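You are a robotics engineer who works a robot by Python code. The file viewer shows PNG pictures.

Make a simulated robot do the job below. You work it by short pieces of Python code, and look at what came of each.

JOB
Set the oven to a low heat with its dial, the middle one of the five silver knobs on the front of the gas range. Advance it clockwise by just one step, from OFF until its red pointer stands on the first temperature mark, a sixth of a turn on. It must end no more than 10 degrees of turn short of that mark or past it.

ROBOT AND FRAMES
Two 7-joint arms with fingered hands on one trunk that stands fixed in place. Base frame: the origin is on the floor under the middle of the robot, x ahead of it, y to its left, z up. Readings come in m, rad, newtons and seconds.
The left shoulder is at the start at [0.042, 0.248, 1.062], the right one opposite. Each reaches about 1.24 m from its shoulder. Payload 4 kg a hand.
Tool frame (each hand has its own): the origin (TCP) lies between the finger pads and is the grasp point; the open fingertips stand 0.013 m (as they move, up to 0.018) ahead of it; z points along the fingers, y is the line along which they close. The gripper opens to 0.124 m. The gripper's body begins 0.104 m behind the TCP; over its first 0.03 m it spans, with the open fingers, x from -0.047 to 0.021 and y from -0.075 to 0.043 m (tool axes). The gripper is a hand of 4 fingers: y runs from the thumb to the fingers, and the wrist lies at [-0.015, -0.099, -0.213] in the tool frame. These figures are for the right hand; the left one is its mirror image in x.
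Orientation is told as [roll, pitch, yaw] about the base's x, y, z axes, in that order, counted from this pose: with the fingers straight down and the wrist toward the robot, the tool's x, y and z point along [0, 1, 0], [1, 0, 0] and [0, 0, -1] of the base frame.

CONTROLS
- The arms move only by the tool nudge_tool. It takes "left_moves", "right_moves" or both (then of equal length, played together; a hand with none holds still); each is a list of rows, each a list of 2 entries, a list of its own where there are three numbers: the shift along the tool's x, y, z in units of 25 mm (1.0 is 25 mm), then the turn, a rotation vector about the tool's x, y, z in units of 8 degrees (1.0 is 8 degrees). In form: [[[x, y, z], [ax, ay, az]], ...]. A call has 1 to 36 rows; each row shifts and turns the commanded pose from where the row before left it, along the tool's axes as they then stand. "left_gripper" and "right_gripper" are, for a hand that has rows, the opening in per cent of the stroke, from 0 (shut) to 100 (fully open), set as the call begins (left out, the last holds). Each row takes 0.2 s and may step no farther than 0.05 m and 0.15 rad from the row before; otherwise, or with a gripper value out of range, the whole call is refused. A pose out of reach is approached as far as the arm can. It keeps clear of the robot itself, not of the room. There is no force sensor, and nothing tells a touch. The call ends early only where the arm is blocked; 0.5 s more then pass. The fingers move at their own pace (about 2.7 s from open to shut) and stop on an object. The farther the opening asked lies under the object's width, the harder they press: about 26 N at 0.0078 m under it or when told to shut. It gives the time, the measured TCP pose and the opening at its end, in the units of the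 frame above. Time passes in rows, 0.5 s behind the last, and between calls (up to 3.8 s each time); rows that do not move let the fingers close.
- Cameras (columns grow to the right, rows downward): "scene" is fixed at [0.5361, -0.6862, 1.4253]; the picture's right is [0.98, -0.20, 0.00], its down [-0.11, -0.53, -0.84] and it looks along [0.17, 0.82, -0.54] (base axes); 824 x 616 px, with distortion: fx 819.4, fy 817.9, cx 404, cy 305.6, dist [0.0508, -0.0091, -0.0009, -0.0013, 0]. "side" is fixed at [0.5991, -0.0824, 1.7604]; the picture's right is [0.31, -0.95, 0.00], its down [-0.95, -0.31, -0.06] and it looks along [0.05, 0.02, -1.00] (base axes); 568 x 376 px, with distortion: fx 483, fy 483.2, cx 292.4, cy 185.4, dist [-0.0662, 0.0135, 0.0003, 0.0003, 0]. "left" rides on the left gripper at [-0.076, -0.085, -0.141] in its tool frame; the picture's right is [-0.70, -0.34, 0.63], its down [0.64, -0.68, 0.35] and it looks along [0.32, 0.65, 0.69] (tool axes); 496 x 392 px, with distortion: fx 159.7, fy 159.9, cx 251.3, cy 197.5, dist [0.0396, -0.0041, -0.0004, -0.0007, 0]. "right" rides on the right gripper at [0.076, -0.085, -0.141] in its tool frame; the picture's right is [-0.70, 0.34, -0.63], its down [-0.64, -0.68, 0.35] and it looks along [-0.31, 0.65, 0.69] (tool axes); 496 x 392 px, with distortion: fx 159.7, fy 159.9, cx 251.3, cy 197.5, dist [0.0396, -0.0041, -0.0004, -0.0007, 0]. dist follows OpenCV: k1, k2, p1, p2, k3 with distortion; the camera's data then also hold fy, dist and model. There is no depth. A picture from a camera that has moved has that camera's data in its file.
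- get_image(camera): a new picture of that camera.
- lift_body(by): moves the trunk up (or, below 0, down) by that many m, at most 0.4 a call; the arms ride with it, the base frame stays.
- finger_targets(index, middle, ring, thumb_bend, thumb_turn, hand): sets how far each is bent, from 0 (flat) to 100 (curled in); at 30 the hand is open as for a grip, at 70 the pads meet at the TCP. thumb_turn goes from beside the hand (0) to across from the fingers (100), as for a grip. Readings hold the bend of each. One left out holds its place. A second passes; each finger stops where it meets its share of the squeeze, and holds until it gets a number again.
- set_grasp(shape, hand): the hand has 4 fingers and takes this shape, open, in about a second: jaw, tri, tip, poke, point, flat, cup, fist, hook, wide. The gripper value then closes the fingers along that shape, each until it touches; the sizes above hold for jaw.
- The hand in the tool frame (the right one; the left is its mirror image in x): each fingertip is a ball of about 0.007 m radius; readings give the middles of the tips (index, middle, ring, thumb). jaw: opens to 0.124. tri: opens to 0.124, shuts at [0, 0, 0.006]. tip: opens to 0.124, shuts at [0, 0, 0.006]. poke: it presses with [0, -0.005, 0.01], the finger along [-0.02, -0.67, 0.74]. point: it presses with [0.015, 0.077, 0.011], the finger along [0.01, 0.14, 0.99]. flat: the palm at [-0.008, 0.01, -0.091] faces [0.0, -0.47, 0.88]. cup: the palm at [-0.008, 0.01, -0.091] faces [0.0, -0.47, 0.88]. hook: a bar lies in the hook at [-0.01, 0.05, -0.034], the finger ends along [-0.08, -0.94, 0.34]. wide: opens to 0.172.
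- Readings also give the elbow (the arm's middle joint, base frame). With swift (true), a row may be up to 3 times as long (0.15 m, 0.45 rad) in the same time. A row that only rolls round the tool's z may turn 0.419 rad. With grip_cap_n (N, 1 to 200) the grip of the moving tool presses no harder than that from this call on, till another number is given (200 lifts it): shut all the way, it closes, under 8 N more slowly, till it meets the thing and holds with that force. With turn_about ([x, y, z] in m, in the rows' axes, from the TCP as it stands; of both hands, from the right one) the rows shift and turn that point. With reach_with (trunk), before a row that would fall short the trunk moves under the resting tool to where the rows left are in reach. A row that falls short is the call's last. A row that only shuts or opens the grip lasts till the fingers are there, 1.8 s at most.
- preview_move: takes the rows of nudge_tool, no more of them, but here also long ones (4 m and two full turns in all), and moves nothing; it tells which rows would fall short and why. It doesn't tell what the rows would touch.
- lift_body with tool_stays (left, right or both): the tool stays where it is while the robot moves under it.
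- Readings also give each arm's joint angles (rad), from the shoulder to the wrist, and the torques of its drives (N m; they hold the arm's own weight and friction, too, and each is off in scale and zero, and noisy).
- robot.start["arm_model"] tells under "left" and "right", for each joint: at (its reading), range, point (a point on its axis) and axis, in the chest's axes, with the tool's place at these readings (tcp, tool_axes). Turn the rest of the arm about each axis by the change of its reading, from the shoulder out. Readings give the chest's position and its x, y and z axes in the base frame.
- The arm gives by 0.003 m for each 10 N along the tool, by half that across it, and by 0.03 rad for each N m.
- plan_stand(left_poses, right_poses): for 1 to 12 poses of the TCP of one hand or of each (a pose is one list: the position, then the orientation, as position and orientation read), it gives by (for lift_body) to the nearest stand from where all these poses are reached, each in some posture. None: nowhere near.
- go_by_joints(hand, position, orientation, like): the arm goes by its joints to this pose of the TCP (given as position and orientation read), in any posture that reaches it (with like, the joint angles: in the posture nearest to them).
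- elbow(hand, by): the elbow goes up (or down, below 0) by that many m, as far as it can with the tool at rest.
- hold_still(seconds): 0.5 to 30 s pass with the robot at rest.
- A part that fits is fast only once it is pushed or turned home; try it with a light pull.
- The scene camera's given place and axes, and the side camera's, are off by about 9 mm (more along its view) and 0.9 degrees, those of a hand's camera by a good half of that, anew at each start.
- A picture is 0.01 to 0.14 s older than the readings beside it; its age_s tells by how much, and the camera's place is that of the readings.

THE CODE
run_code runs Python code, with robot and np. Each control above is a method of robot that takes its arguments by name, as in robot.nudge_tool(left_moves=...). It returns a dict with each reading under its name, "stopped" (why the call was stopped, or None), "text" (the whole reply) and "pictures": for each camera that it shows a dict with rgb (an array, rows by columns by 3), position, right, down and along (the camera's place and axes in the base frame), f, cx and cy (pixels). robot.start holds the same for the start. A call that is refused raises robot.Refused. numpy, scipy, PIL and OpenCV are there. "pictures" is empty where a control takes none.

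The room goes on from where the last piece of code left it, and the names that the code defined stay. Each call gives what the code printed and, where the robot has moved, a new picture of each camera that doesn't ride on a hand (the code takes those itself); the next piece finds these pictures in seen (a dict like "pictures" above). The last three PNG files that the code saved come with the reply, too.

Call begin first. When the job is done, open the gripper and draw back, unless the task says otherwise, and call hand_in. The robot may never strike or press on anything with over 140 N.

Request:
begin()

```text
The code runs in /workdir/runs/start0.
time: 0.0
left_position: [0.7513, 0.229, 1.0404]
left_orientation: [0.003, 0.002, -0.001]
left_width: 0.1238
left_shape: jaw
left_bend: [30.0, 30.0, 30.0, 30.0, 98.0]
left_fingertips: [[-0.0077, 0.0695, 0.0051], [0.0094, 0.0689, 0.0047], [0.0265, 0.0705, -0.0005], [0.0002, -0.0686, 0.0007]]
left_joint angles: [1.295, 0.574, -0.539, 1.918, 0.794, -1.984, 0.7]
left_joint torques: [38.88, 4.28, 8.13, 4.7, -0.5, -0.18, 0.13]
left_elbow: [0.4625, 0.512, 0.9064]
right_position: [0.5284, -0.3469, 1.0692]
right_orientation: [-0.001, 0.001, 0.0]
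right_width: 0.1237
right_shape: jaw
right_bend: [30.0, 30.0, 30.0, 30.0, 98.0]
right_fingertips: [[0.0084, 0.0687, 0.0054], [-0.0084, 0.0687, 0.0047], [-0.0256, 0.0701, 0.0], [0.0001, -0.069, 0.0004]]
right_joint angles: [1.286, 1.112, -0.443, 2.342, 1.328, -1.906, 0.937]
right_joint torques: [23.1, 10.36, 10.57, -3.89, -0.2, 0.45, 0.14]
right_elbow: [0.2769, -0.7057, 0.9876]
trunk travel left (down, up): [-0.225, 0.253]
chest position: [0.0076, -0.0019, 1.0647]
chest axes: [[0.9874, 0.0002, -0.1579], [0.0, 1.0, 0.0013], [0.1579, -0.0013, 0.9874]]
at 0 s; pictures: scene, side
```

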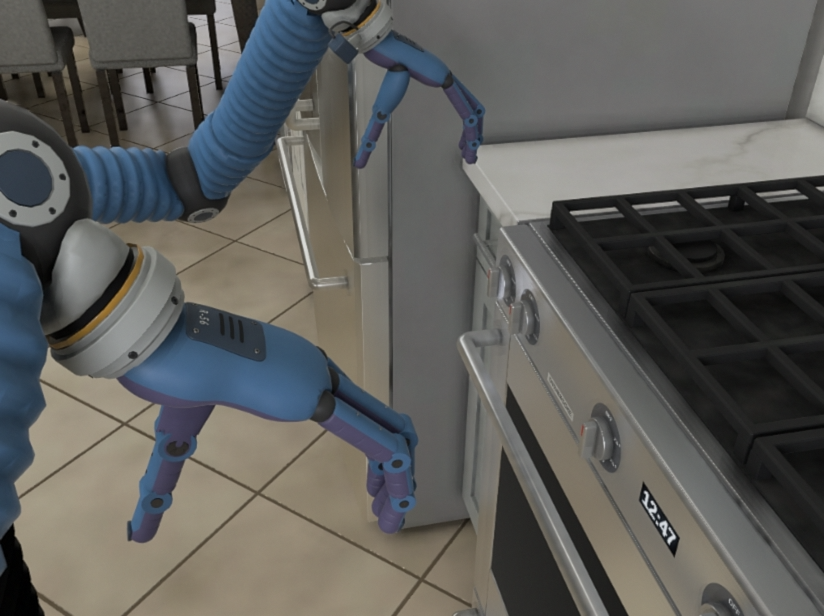

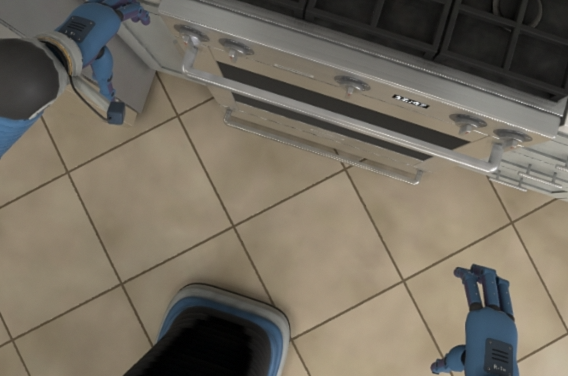

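```python
import cv2, json
from PIL import Image
print(robot.start.keys())
print(robot.start['arm_model'])
pics=robot.start['pictures']
for k,p in pics.items():
    print(k,{a:b for a,b in p.items() if a!='rgb'})
def save(img,name,box=None,s=1):
    im=Image.fromarray(img)
    if box: im=im.crop(box)
    if s!=1: im=im.resize((int(im.width*s),int(im.height*s)),Image.BICUBIC)
    im.save(name)
save(pics['scene']['rgb'],'a.png',(540,370,700,510),6)
save(pics['side']['rgb'],'b.png',(150,0,568,190),3)
r=robot.get_image(camera='right')
print(r.keys(), r['text'])
save(r['pictures']['right']['rgb'],'c.png',None,2)
```

```text
dict_keys(['stopped', 'text', 'time', 'left_position', 'left_orientation', 'left_width', 'left_shape', 'left_bend', 'left_fingertips', 'left_joint angles', 'left_joint torques', 'left_elbow', 'right_position', 'right_orientation', 'right_width', 'right_shape', 'right_bend', 'right_fingertips', 'right_joint angles', 'right_joint torques', 'right_elbow', 'trunk travel left (down, up)', 'chest position', 'chest axes', 'pictures', 'arm_model'])
{'left': {'at': [1.29538, 0.57352, -0.53861, 1.91724, 0.79343, -1.98479, 0.70023], 'range': [[-1.15192, 2.96706], [-0.40143, 2.56563], [-2.56563, 2.56563], [0.03491, 2.51327], [-2.86234, 2.86234], [-2.00713, 2.00713], [-3.00197, 3.00197]], 'point': [[0.0344, 0.1641, 0.0012], [0.0344, 0.2494, 0.0011], [0.1607, 0.334, -0.0341], [0.4736, 0.5156, -0.0885], [0.5373, 0.4385, 0.0337], [0.6003, 0.2464, 0.29], [0.64, 0.2464, 0.252]], 'axis': [[-0.0002, -1.0, 0.0013], [0.2672, 0.0012, 0.9636], [-0.8096, -0.5422, 0.2251], [0.3116, -0.7219, -0.6179], [-0.193, 0.5886, -0.785], [-0.4446, -0.7657, -0.4648], [-0.7231, 0.0006, 0.6907]], 'slides': [False, False, False, False, False, False, False], 'tcp': [0.7325, 0.2312, 0.0956], 'tool_axes':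 [[-0.0006, 1.0, -0.0015], [0.9868, 0.0008, 0.1618], [0.1618, -0.0014, -0.9868]]}, 'right': {'at': [1.28543, 1.11247, -0.44401, 2.34153, 1.32802, -1.90607, 0.93637], 'range': [[-1.15192, 2.96706], [-0.40143, 2.56563], [-2.56563, 2.56563], [0.03491, 2.51327], [-2.86234, 2.86234], [-2.00713, 2.00713], [-3.00197, 3.00197]], 'point': [[0.0344, -0.1614, 0.0016], [0.0343, -0.2467, 0.0017], [0.1006, -0.3866, -0.0172], [0.278, -0.7062, -0.0336], [0.3278, -0.6078, 0.0795], [0.3764, -0.3592, 0.2853], [0.4161, -0.3592, 0.2473]], 'axis': [[-0.0002, -1.0, 0.0013], [-0.2767, -0.0012, -0.961], [0.425, -0.897, -0.1213], [-0.6595, -0.3986, 0.6373], [0.1488, 0.7618, 0.6305], [0.5567, -0.5915, 0.5833], [0.7229, -0.0012, -0.691]], 'slides': [False, False, False, False, False, False, False], 'tcp': [0.5086, -0.3445, 0.0908], 'tool_axes': [[-0.0001, 1.0, -0.0019], [0.9869, 0.0005, 0.1614], [0.1615, -0.0018, -0.9869]]}}
scene {'position': array([ 0.5361, -0.6862,  1.4253]), 'right': array([ 0.9788, -0.205 ,  0.    ]), 'down': array([-0.1116, -0.5328, -0.8388]), 'along': array([ 0.172 ,  0.821 , -0.5444]), 'f': 819.4, 'cx': 404.0, 'cy': 305.6, 'fy': 817.9, 'dist': array([ 0.0508, -0.0091, -0.0009, -0.0013,  0.    ]), 'model': 'radial', 'age_s': 0.122}
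right {'position': array([ 0.4458, -0.2716,  1.2122]), 'right': array([ 0.3364, -0.6967,  0.6337]), 'down': array([-0.6827, -0.6439, -0.3454]), 'along': array([ 0.6487, -0.3164, -0.6922]), 'f': 159.7, 'cx': 251.3, 'cy': 197.5, 'fy': 159.9, 'dist': array([ 0.0396, -0.0041, -0.0004, -0.0007,  0.    ]), 'model': 'radial', 'age_s': 0.027}
left {'position': array([0.6651, 0.152 , 1.1797]), 'right': array([-0.3385, -0.6947, -0.6346]), 'down': array([-0.6823,  0.6457, -0.3429]), 'along': array([ 0.648 ,  0.3169, -0.6925]), 'f': 159.7, 'cx': 251.3, 'cy': 197.5, 'fy': 159.9, 'dist': array([ 0.0396, -0.0041, -0.0004, -0.0007,  0.    ]), 'model': 'radial', 'age_s': 0.021}
side {'position': array([ 0.5991, -0.0824,  1.7604]), 'right': array([ 0.3089, -0.9511,  0.    ]), 'down': array([-0.9495, -0.3084, -0.0569]), 'along': array([ 0.0542,  0.0176, -0.9984]), 'f': 483.0, 'cx': 292.4, 'cy': 185.4, 'fy': 483.2, 'dist': array([-0.0662,  0.0135,  0.0003,  0.0003,  0.    ]), 'model': 'radial', 'age_s': 0.102}
dict_keys(['stopped', 'text', 'taken', 'pictures']) taken
at 0 s; pictures: a.png, b.png, c.png
```

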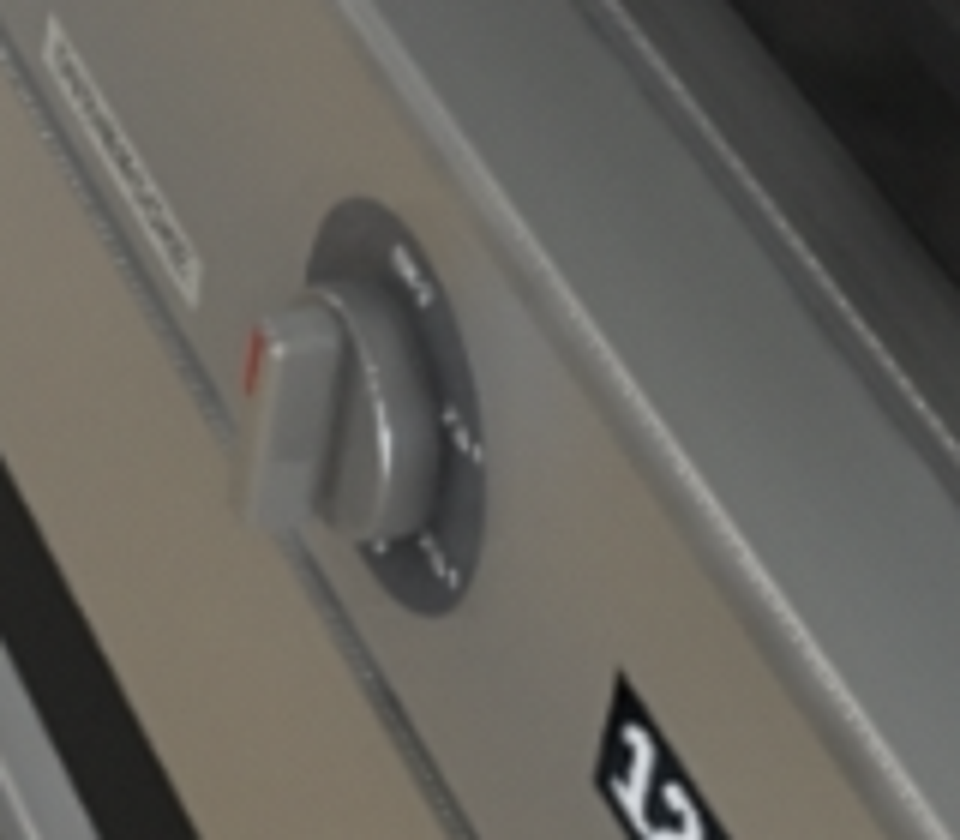

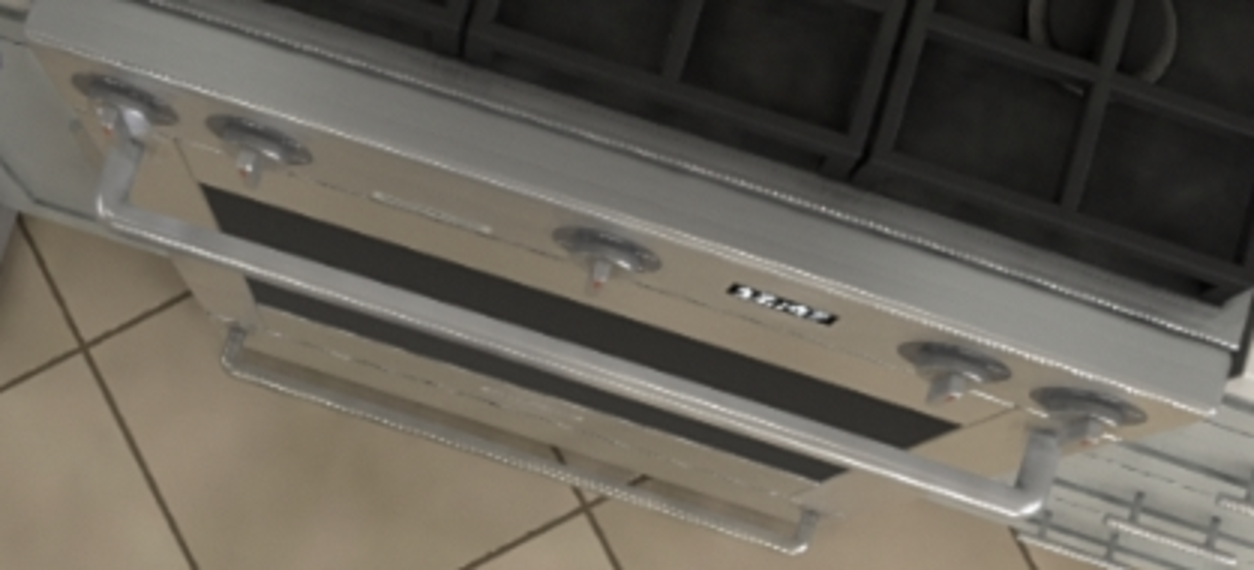

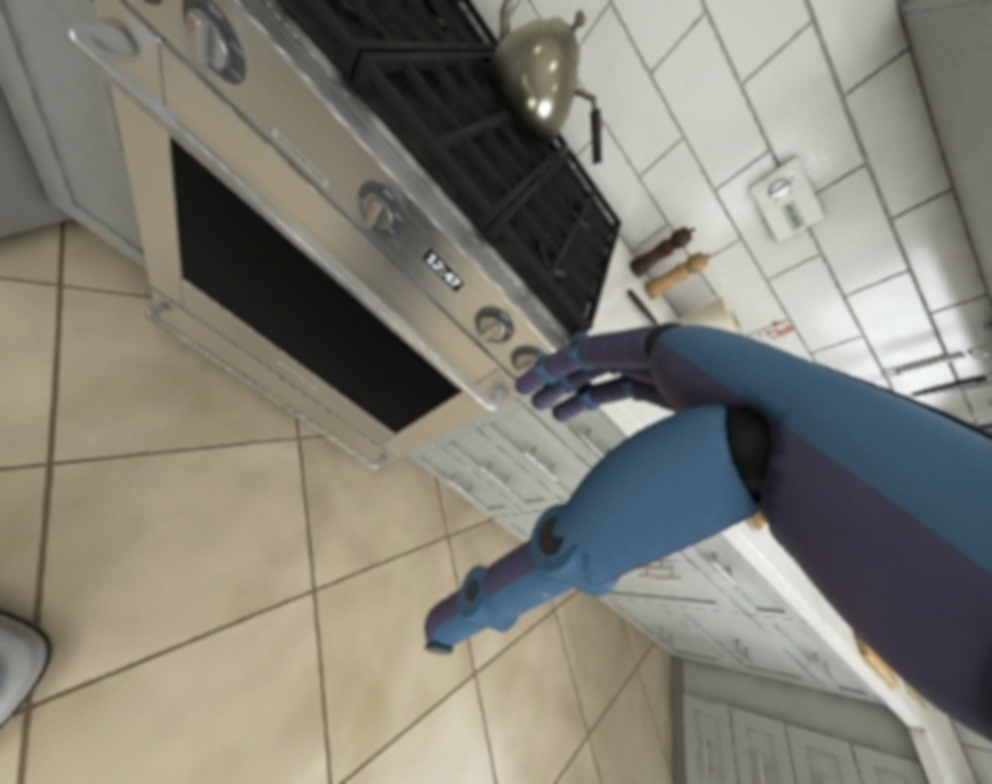

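```python
from scipy.spatial.transform import Rotation as Rot
np.set_printoptions(precision=4,suppress=True)
def K(p): return np.array([[p['f'],0,p['cx']],[0,p['fy'],p['cy']],[0,0,1.]])
def CR(p): return np.array([p['right'],p['down'],p['along']]).T
def ray(p,u,v):
    x=cv2.undistortPointsIter(np.array([[[u,v]]],float),K(p),np.array(p['dist'],float),None,None,(3,100,1e-9))[0,0]
    d=CR(p)@np.array([x[0],x[1],1]); return np.array(p['position']),d/np.linalg.norm(d)
def proj(p,X):
    X=np.atleast_2d(X); c=(X-p['position'])@CR(p)
    return cv2.projectPoints(c,np.zeros(3),np.zeros(3),K(p),np.array(p['dist'],float))[0][:,0]
def tri(obs):
    A=np.zeros((3,3));b=np.zeros(3);R=[]
    for p,u,v in obs:
        o,d=ray(p,u,v);M=np.eye(3)-np.outer(d,d);A+=M;b+=M@o;R.append((o,M))
    X=np.linalg.solve(A,b)
    return X,[round(float(np.linalg.norm(M@(X-o))),4) for o,M in R]
sc0,sd0,r0,l0=pics['scene'],pics['side'],r['pictures']['right'],robot.get_image(camera='left')['pictures']['left']
print('red',tri([(sc0,582.2,430),(sd0,349.3,95)]))
print('disc',tri([(sc0,540+396/6,370+407/6),(sd0,150+607/3,250/3)]))
print('clock',tri([(sc0,659,519),(sd0,150+782/3,304/3)]))
print('k2',tri([(sc0,530,317),(sd0,150+260/3,140/3)]))
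print('k1',tri([(sc0,507,280),(sd0,150+124/3,98/3)]))
print('handle corner',tri([(sc0,464,342),(sd0,150+108/3,210/3)]))
save(l0['rgb'],'a.png',None,2)
save(r0['rgb'],'b.png',(140,60,280,200),6)
```

```text
red (array([ 0.8391, -0.1152,  0.874 ]), [0.0013, 0.0013])
disc (array([ 0.8669, -0.1145,  0.8579]), [0.0013, 0.0013])
clock (array([ 0.8665, -0.2295,  0.8635]), [0.0016, 0.0016])
k2 (array([0.8679, 0.1186, 0.8532]), [0.0016, 0.0016])
k1 (array([0.8679, 0.2115, 0.8525]), [0.0017, 0.0017])
handle corner (array([0.818 , 0.2306, 0.7435]), [0.0021, 0.0021])
at 0 s; pictures: a.png, b.png
```

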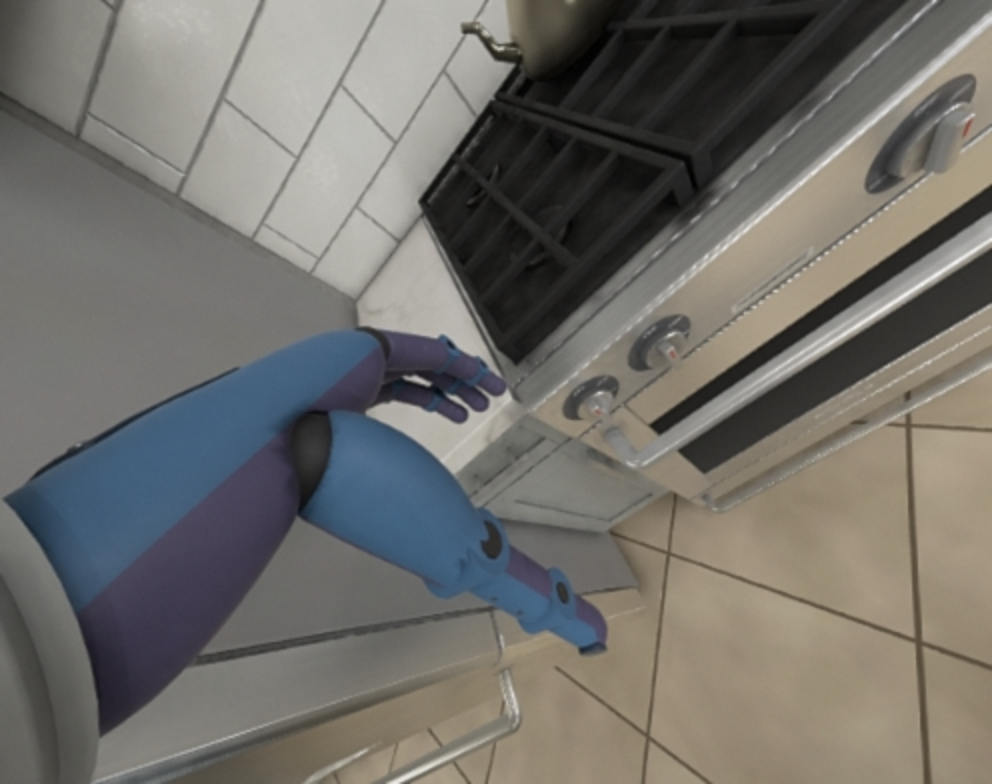

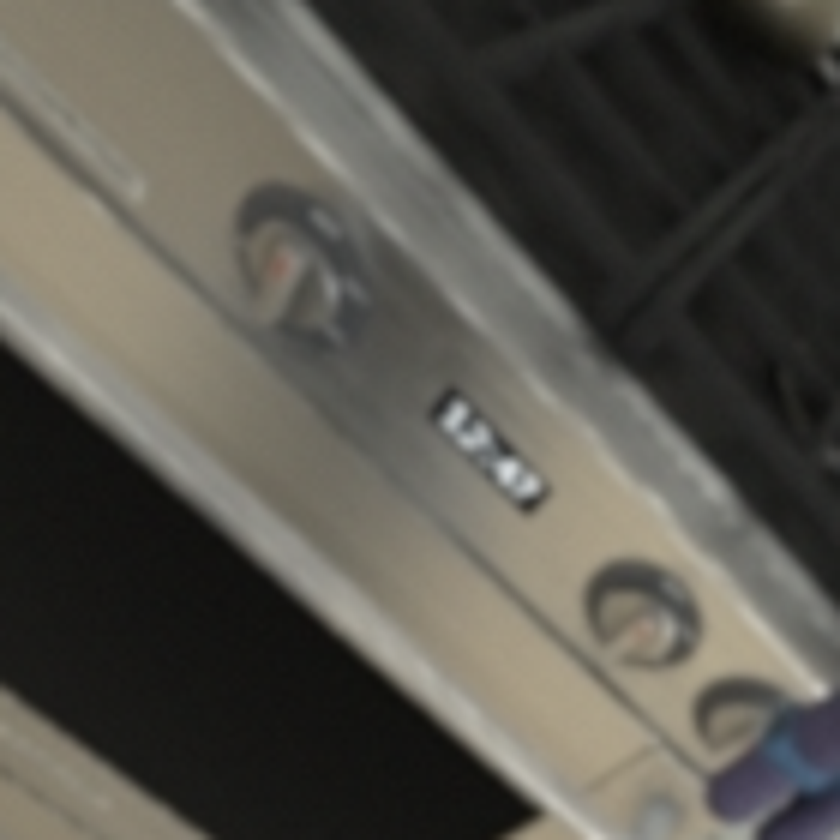

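```python
R0=np.array([[0,1,0],[1,0,0],[0,0,-1.]]).T
def o2R(o): return Rot.from_euler('xyz',o).as_matrix()@R0
def R2o(R): 
    import warnings
    with warnings.catch_warnings():
        warnings.simplefilter('ignore'); return Rot.from_matrix(R@R0.T).as_euler('xyz')
def Rx(d): return Rot.from_rotvec([np.radians(d),0,0]).as_matrix()
st=dict(robot.start)
def pose(h,s=None):
    s=s or st
    return np.array(s[h+'_position']),o2R(s[h+'_orientation'])
def rows_to(p0,Ra,p1,Rb,ds=0.03,da=0.12,n=None):
    rv=Rot.from_matrix(Ra.T@Rb).as_rotvec()
    if n is None: n=max(1,int(np.ceil(max(np.linalg.norm(p1-p0)/ds,np.linalg.norm(rv)/da))))
    rows=[];R=Ra.copy()
    for i in range(n):
        d=R.T@(p1-p0)/n
        rows.append([(d/0.025).tolist(),(rv/n/np.radians(8)).tolist()])
        R=R@Rot.from_rotvec(rv/n).as_matrix()
    return rows
RA=np.array([[0,0,1],[0,-1,0],[1,0,0.]]).T
RB=np.array([[0,0,-1],[0,1,0],[1,0,0.]]).T
G=np.array([0.845,-0.1145,0.858])
for h in ['right','left']:
  for nm,RR in [('A',RA),('B',RB)]:
    p,R=pose(h)
    pre=G-[0.12,0,0]
    rows=rows_to(p,R,pre,RR,0.1,0.3)+rows_to(pre,RR,G,RR,0.06)+rows_to(G,RR,G,Rx(65)@RR,0.1,0.3)
    try:
        o=robot.preview_move(**{h+'_moves':rows}); print(h,nm,len(rows),o['text'])
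    except Exception as e: print(h,nm,e)
    o=robot.plan_stand(**{h+'_poses':[list(pre)+list(R2o(RR)),list(G)+list(R2o(RR)),list(G)+list(R2o(Rx(65)@RR))]}); print(o['text'])
```

```text
right A 13 right hand would fall short: row 3, 4, 5, 6 (row 3: joint 4 at its end (1 is at the shoulder); short by 0.035 m and 0.209 rad; another posture of the arm reaches the last pose; with reach_with the robot looks for a place from which the rows are in reach)
right fingertips at the last pose, as now bent (base frame): [[0.85, -0.15, 0.801], [0.85, -0.135, 0.794], [0.845, -0.12, 0.786], [0.846, -0.084, 0.923]]
by: 0.0
right B 13 every row is in reach
right fingertips at the last pose, as now bent (base frame): [[0.85, -0.077, 0.92], [0.85, -0.092, 0.927], [0.845, -0.107, 0.935], [0.846, -0.143, 0.798]]
by: 0.0
left A 13 every row is in reach
left fingertips at the last pose, as now bent (base frame): [[0.85, -0.136, 0.794], [0.85, -0.152, 0.801], [0.845, -0.168, 0.807], [0.846, -0.085, 0.922]]
by: 0.0
left B 13 every row is in reach
left fingertips at the last pose, as now bent (base frame): [[0.849, -0.092, 0.925], [0.849, -0.077, 0.918], [0.844, -0.061, 0.912], [0.846, -0.144, 0.797]]
by: -0.1
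at 0 s; pictures: scene, side
```

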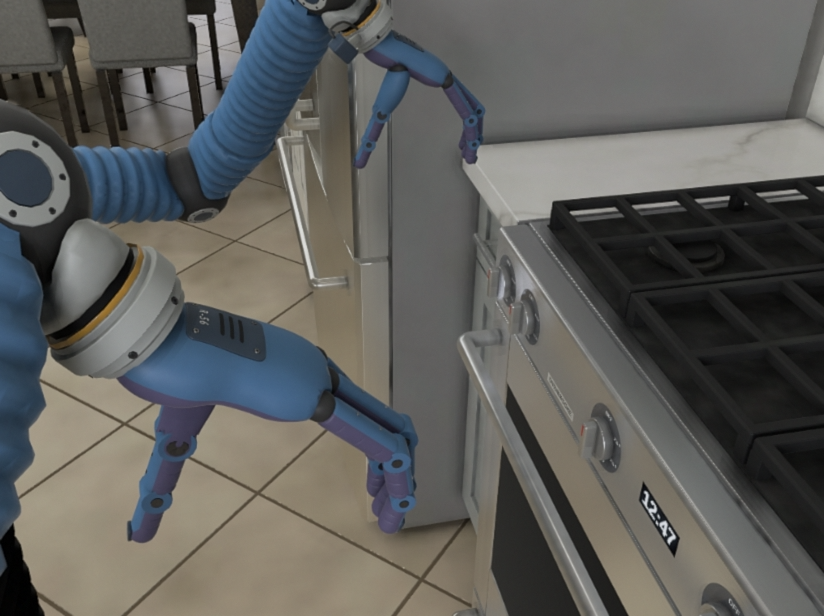

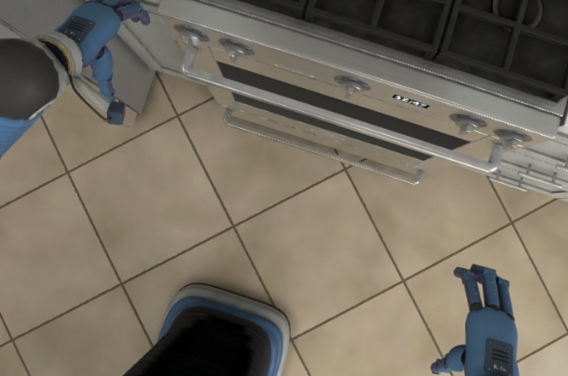

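```python
def show(o,h='left'):
    print('t',o['time'],'stopped',o['stopped'])
    p,R=pose(h,o)
    print('pos',p,'rot vs RA (deg)',np.degrees(Rot.from_matrix(R@RA.T).as_rotvec()),'w',o[h+'_width'])
    print('bend',o[h+'_bend'],'tips',o[h+'_fingertips'])
    print('q',o[h+'_joint angles'],'tau',o[h+'_joint torques'],'elbow',o[h+'_elbow'])
def upd(o):
    for k,v in o.items():
        if k!='pictures': st[k]=v
    return o
def go(p1,R1,h='left',ds=0.03,da=0.12,n=None,**kw):
    p,R=pose(h)
    rows=rows_to(p,R,np.array(p1,float),R1,ds,da,n)
    o=upd(robot.nudge_tool(**{h+'_moves':rows},**kw)); show(o,h); return o
def img(c): return robot.get_image(camera=c)['pictures'][c]
p,R=pose('left')
pre=np.array([0.70,-0.1145,0.858])
Rm=R@Rot.from_rotvec(Rot.from_matrix(R.T@RA).as_rotvec()*0.5).as_matrix()
mid=np.array([0.68,0.05,0.97])
rows=rows_to(p,R,mid,Rm)+rows_to(mid,Rm,pre,RA)
print(robot.preview_move(left_moves=rows)['text'])
o=upd(robot.nudge_tool(left_moves=rows)); show(o)
o=upd(robot.set_grasp(shape='tri',hand='left')); show(o)
l1=img('left'); save(l1['rgb'],'a.png',None,2)
```

```text
every row is in reach
left fingertips at the last pose, as now bent (base frame): [[0.705, -0.183, 0.851], [0.705, -0.183, 0.868], [0.7, -0.184, 0.885], [0.701, -0.045, 0.859]]
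t 4.9 stopped None
pos [ 0.6996 -0.113   0.8599] rot vs RA (deg) [-0.2294  0.2173  0.1025] w 0.1238
bend [30.0, 30.0, 30.0, 30.0, 98.0] tips [[-0.0077, 0.0695, 0.0051], [0.0094, 0.0689, 0.0047], [0.0265, 0.0705, -0.0005], [0.0002, -0.0686, 0.0007]]
q [1.37, 0.506, -1.609, 2.145, -0.384, -1.004, 0.014] tau [36.52, -1.58, 12.97, 7.25, -1.06, -0.79, 0.07] elbow [0.4829, 0.4666, 0.8986]
t 5.8 stopped None
pos [ 0.6996 -0.113   0.8604] rot vs RA (deg) [-0.344   0.2172  0.1023] w 0.1239
bend [30.0, 30.0, 92.0, 30.0, 98.0] tips [[-0.0084, 0.069, 0.0051], [0.0094, 0.0689, 0.0047], [0.0246, -0.0097, -0.0614], [0.0002, -0.0686, 0.0007]]
q [1.37, 0.506, -1.609, 2.145, -0.384, -1.004, 0.014] tau [35.8, -1.05, 12.04, 6.93, -0.95, -0.75, 0.1] elbow [0.4829, 0.4666, 0.8986]
at 6 s; pictures: scene, side, a.png
```

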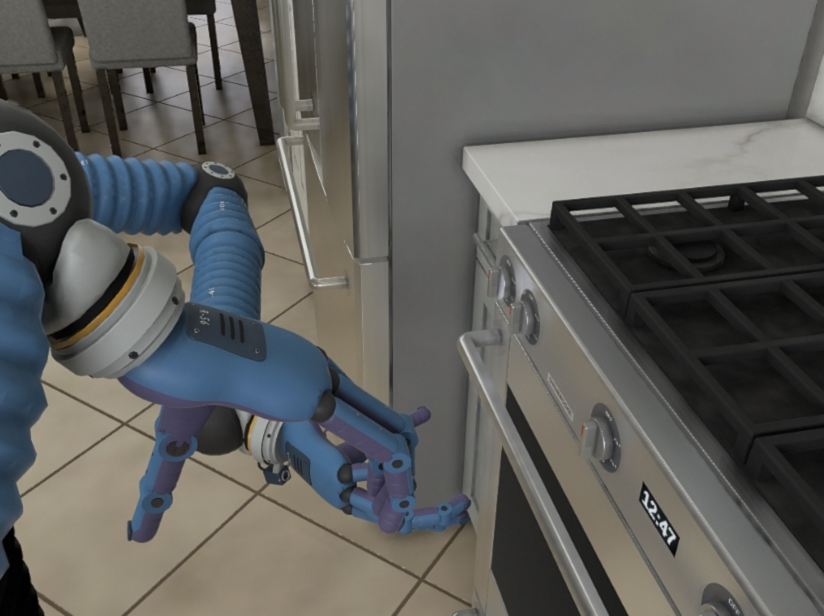

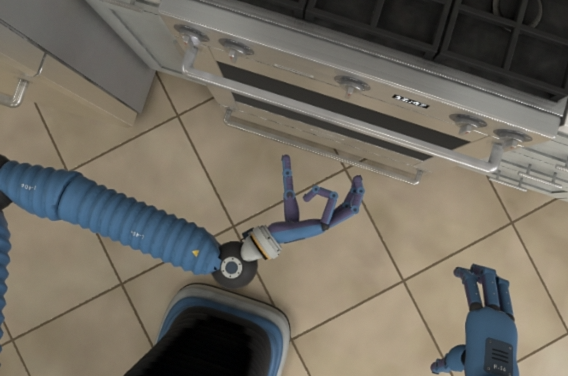

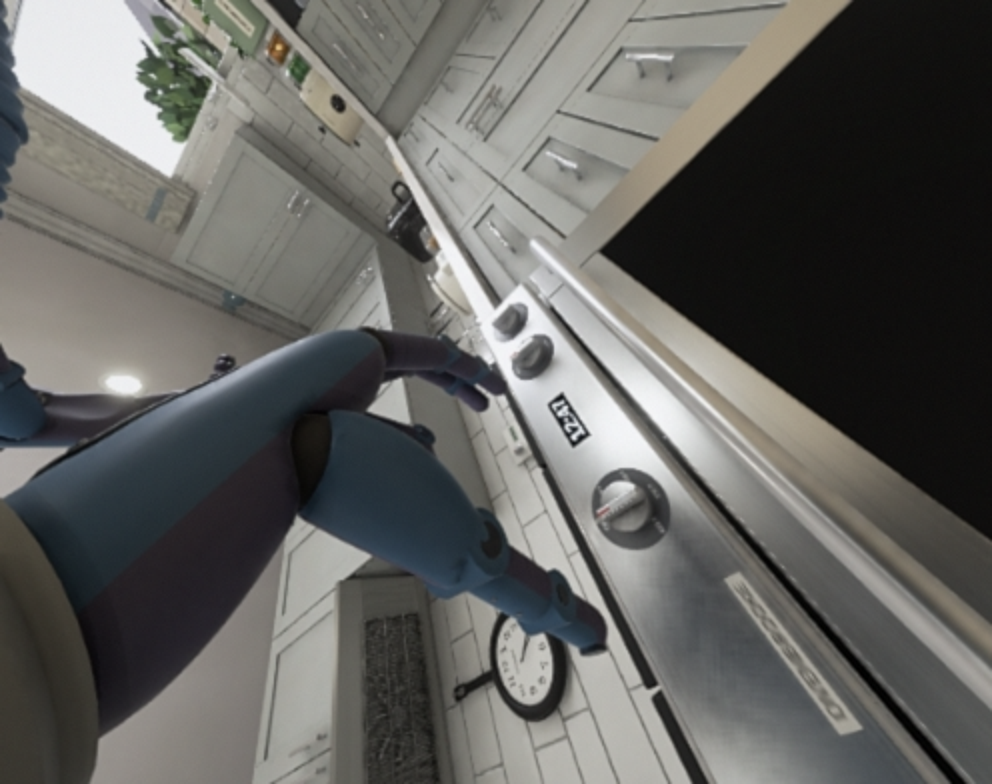

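```python
def rect(p,x,c=(-0.1145,0.858),half=0.05,n=800):
    a=np.linspace(-half,half,n)
    Y,Z=np.meshgrid(c[0]-a,c[1]-a)
    X=np.stack([np.full_like(Y,x),Y,Z],-1).reshape(-1,3)
    cc=(X-p['position'])@CR(p); xy=cc[:,:2]/cc[:,2:]
    k1,k2,p1,p2,k3=p['dist']; r2=(xy**2).sum(1); g=1+k1*r2+k2*r2**2+k3*r2**3
    u=xy[:,0]*g+2*p1*xy[:,0]*xy[:,1]+p2*(r2+2*xy[:,0]**2); v=xy[:,1]*g+p1*(r2+2*xy[:,1]**2)+2*p2*xy[:,0]*xy[:,1]
    u=(u*p['f']+p['cx']).reshape(n,n).astype(np.float32); v=(v*p['fy']+p['cy']).reshape(n,n).astype(np.float32)
    return cv2.remap(p['rgb'],u,v,cv2.INTER_CUBIC)
go([0.79,-0.20,0.934],RA)
upd(robot.hold_still(seconds=0.5))
l2=img('left'); save(l2['rgb'],'a.png',None,2); print(l2['position'])
save(rect(l2,0.867),'b.png')
save(rect(l1,0.867),'c.png')
```

```text
t 7.3 stopped None
pos [ 0.7901 -0.2014  0.9334] rot vs RA (deg) [ 0.1717 -0.1265 -0.1837] w 0.1237
bend [30.0, 30.0, 95.0, 30.0, 98.0] tips [[-0.0084, 0.069, 0.0051], [0.0094, 0.0689, 0.0047], [0.0237, -0.0112, -0.0662], [0.0002, -0.0686, 0.0007]]
q [1.504, 0.326, -1.553, 1.895, -0.208, -0.918, -0.021] tau [40.69, -3.37, 14.12, 4.57, -1.14, -0.62, 0.13] elbow [0.5334, 0.3807, 0.9527]
[ 0.6491 -0.1179  0.8564]
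at 8 s; pictures: scene, side, a.png, b.png, c.png
```

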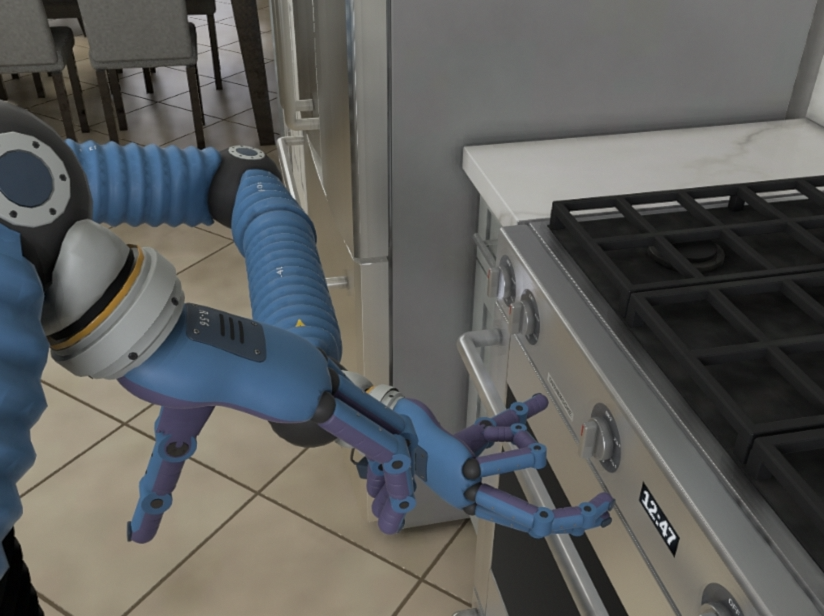

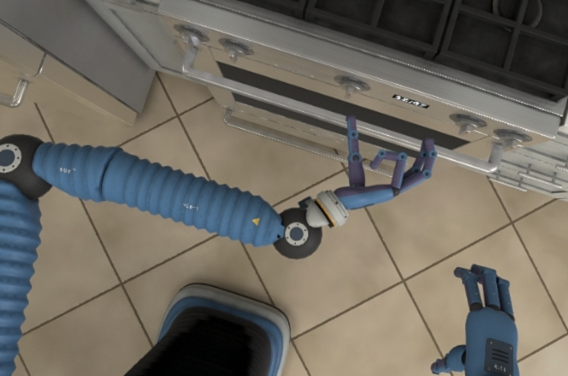

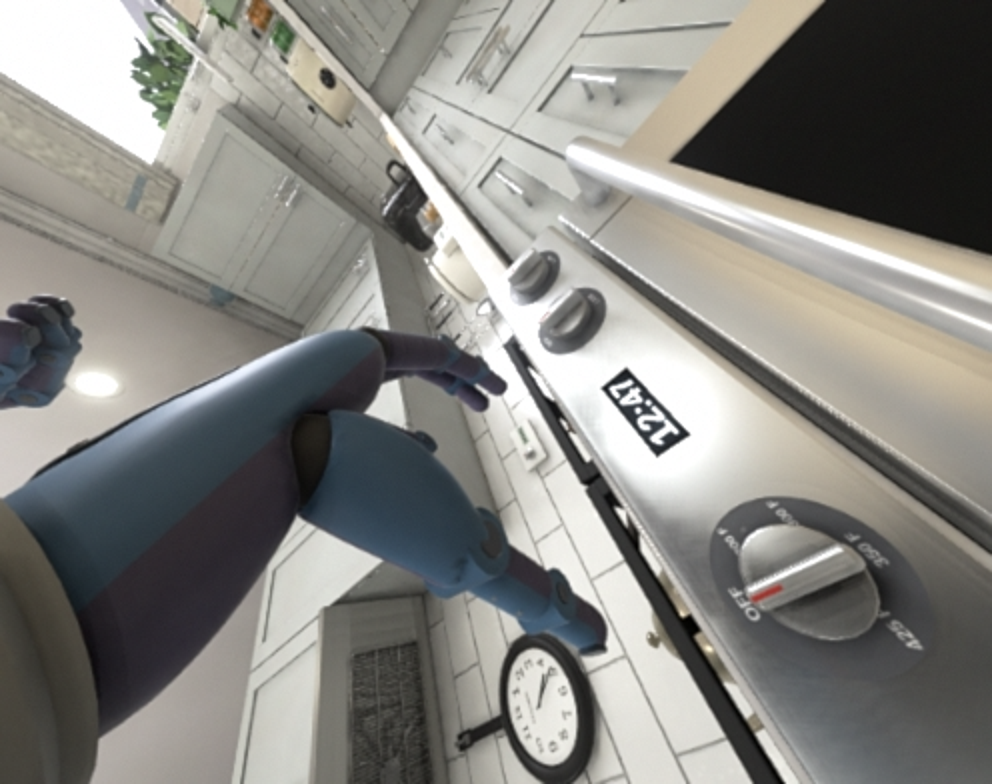

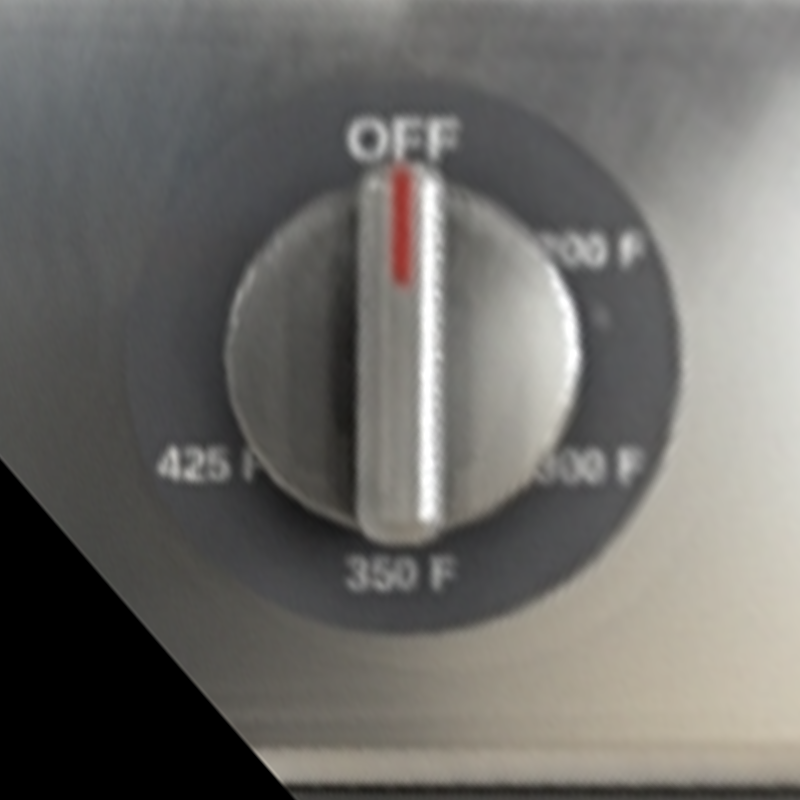

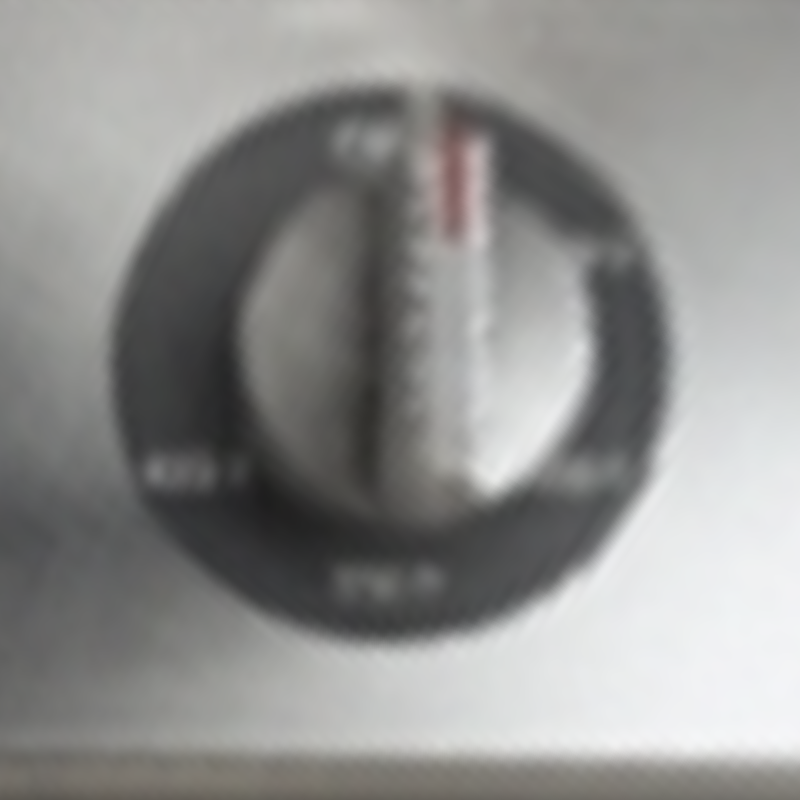

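```python
views=[(l1,None),(l2,None)]
C=np.array([0.775,-0.1145,0.863])
V={}
for a in [-30,0,60]:
    go(C,Rx(a)@RA); o=upd(robot.hold_still(seconds=0.5))
    V[a]=(img('left'),pose('left'))
    print(V[a][1][0],np.degrees(Rot.from_matrix(V[a][1][1]@RA.T).as_rotvec()))
for nm,a in zip('abc',[-30,0,60]):
    A=rect(V[a][0],0.867,c=(-0.1145,0.863)); B=cv2.resize(V[a][0]['rgb'],None,fx=800/392,fy=800/392,interpolation=cv2.INTER_CUBIC)
    save(np.hstack([A,B[:800]]),nm+'.png')
```

```text
t 9.3 stopped None
pos [ 0.7742 -0.1147  0.8617] rot vs RA (deg) [-29.8512  -0.0196  -0.1614] w 0.1237
bend [30.0, 30.0, 95.0, 30.0, 98.0] tips [[-0.0084, 0.069, 0.0051], [0.0094, 0.0689, 0.0047], [0.0237, -0.0112, -0.0662], [0.0002, -0.0686, 0.0007]]
q [1.084, 0.454, -1.321, 1.944, -0.85, -0.789, 0.536] tau [35.6, -1.91, 11.56, 10.07, -0.86, -0.83, 0.17] elbow [0.4334, 0.4417, 0.7782]
[ 0.7744 -0.1143  0.8615] [-29.8512  -0.0196  -0.1614]
t 11.3 stopped None
pos [ 0.7736 -0.1131  0.8637] rot vs RA (deg) [-0.1139 -0.3557  0.2179] w 0.1237
bend [30.0, 30.0, 95.0, 30.0, 98.0] tips [[-0.0084, 0.069, 0.0051], [0.0094, 0.0689, 0.0047], [0.0237, -0.0112, -0.0662], [0.0002, -0.0686, 0.0007]]
q [1.375, 0.497, -1.559, 1.997, -0.37, -0.859, 0.026] tau [37.77, -0.75, 12.88, 6.74, -1.42, -0.8, 0.13] elbow [0.4876, 0.4618, 0.9016]
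[ 0.7748 -0.1117  0.8633] [-0.1145 -0.0692  0.2176]
t 14.1 stopped None
pos [ 0.7752 -0.1168  0.8645] rot vs RA (deg) [60.0479 -0.4138  0.1345] w 0.1237
bend [30.0, 30.0, 95.0, 30.0, 98.0] tips [[-0.0084, 0.069, 0.0051], [0.0094, 0.0689, 0.0047], [0.0237, -0.0112, -0.0662], [0.0002, -0.0686, 0.0007]]
q [1.918, 0.295, -1.983, 1.965, 0.466, -1.117, -0.737] tau [40.74, -0.87, 12.74, 0.16, -0.91, -1.01, 0.08] elbow [0.5431, 0.369, 1.1468]
[ 0.7749 -0.1171  0.8647] [59.9902 -0.3403  0.143 ]
at 15 s; pictures: scene, side, a.png, b.png, c.png
```

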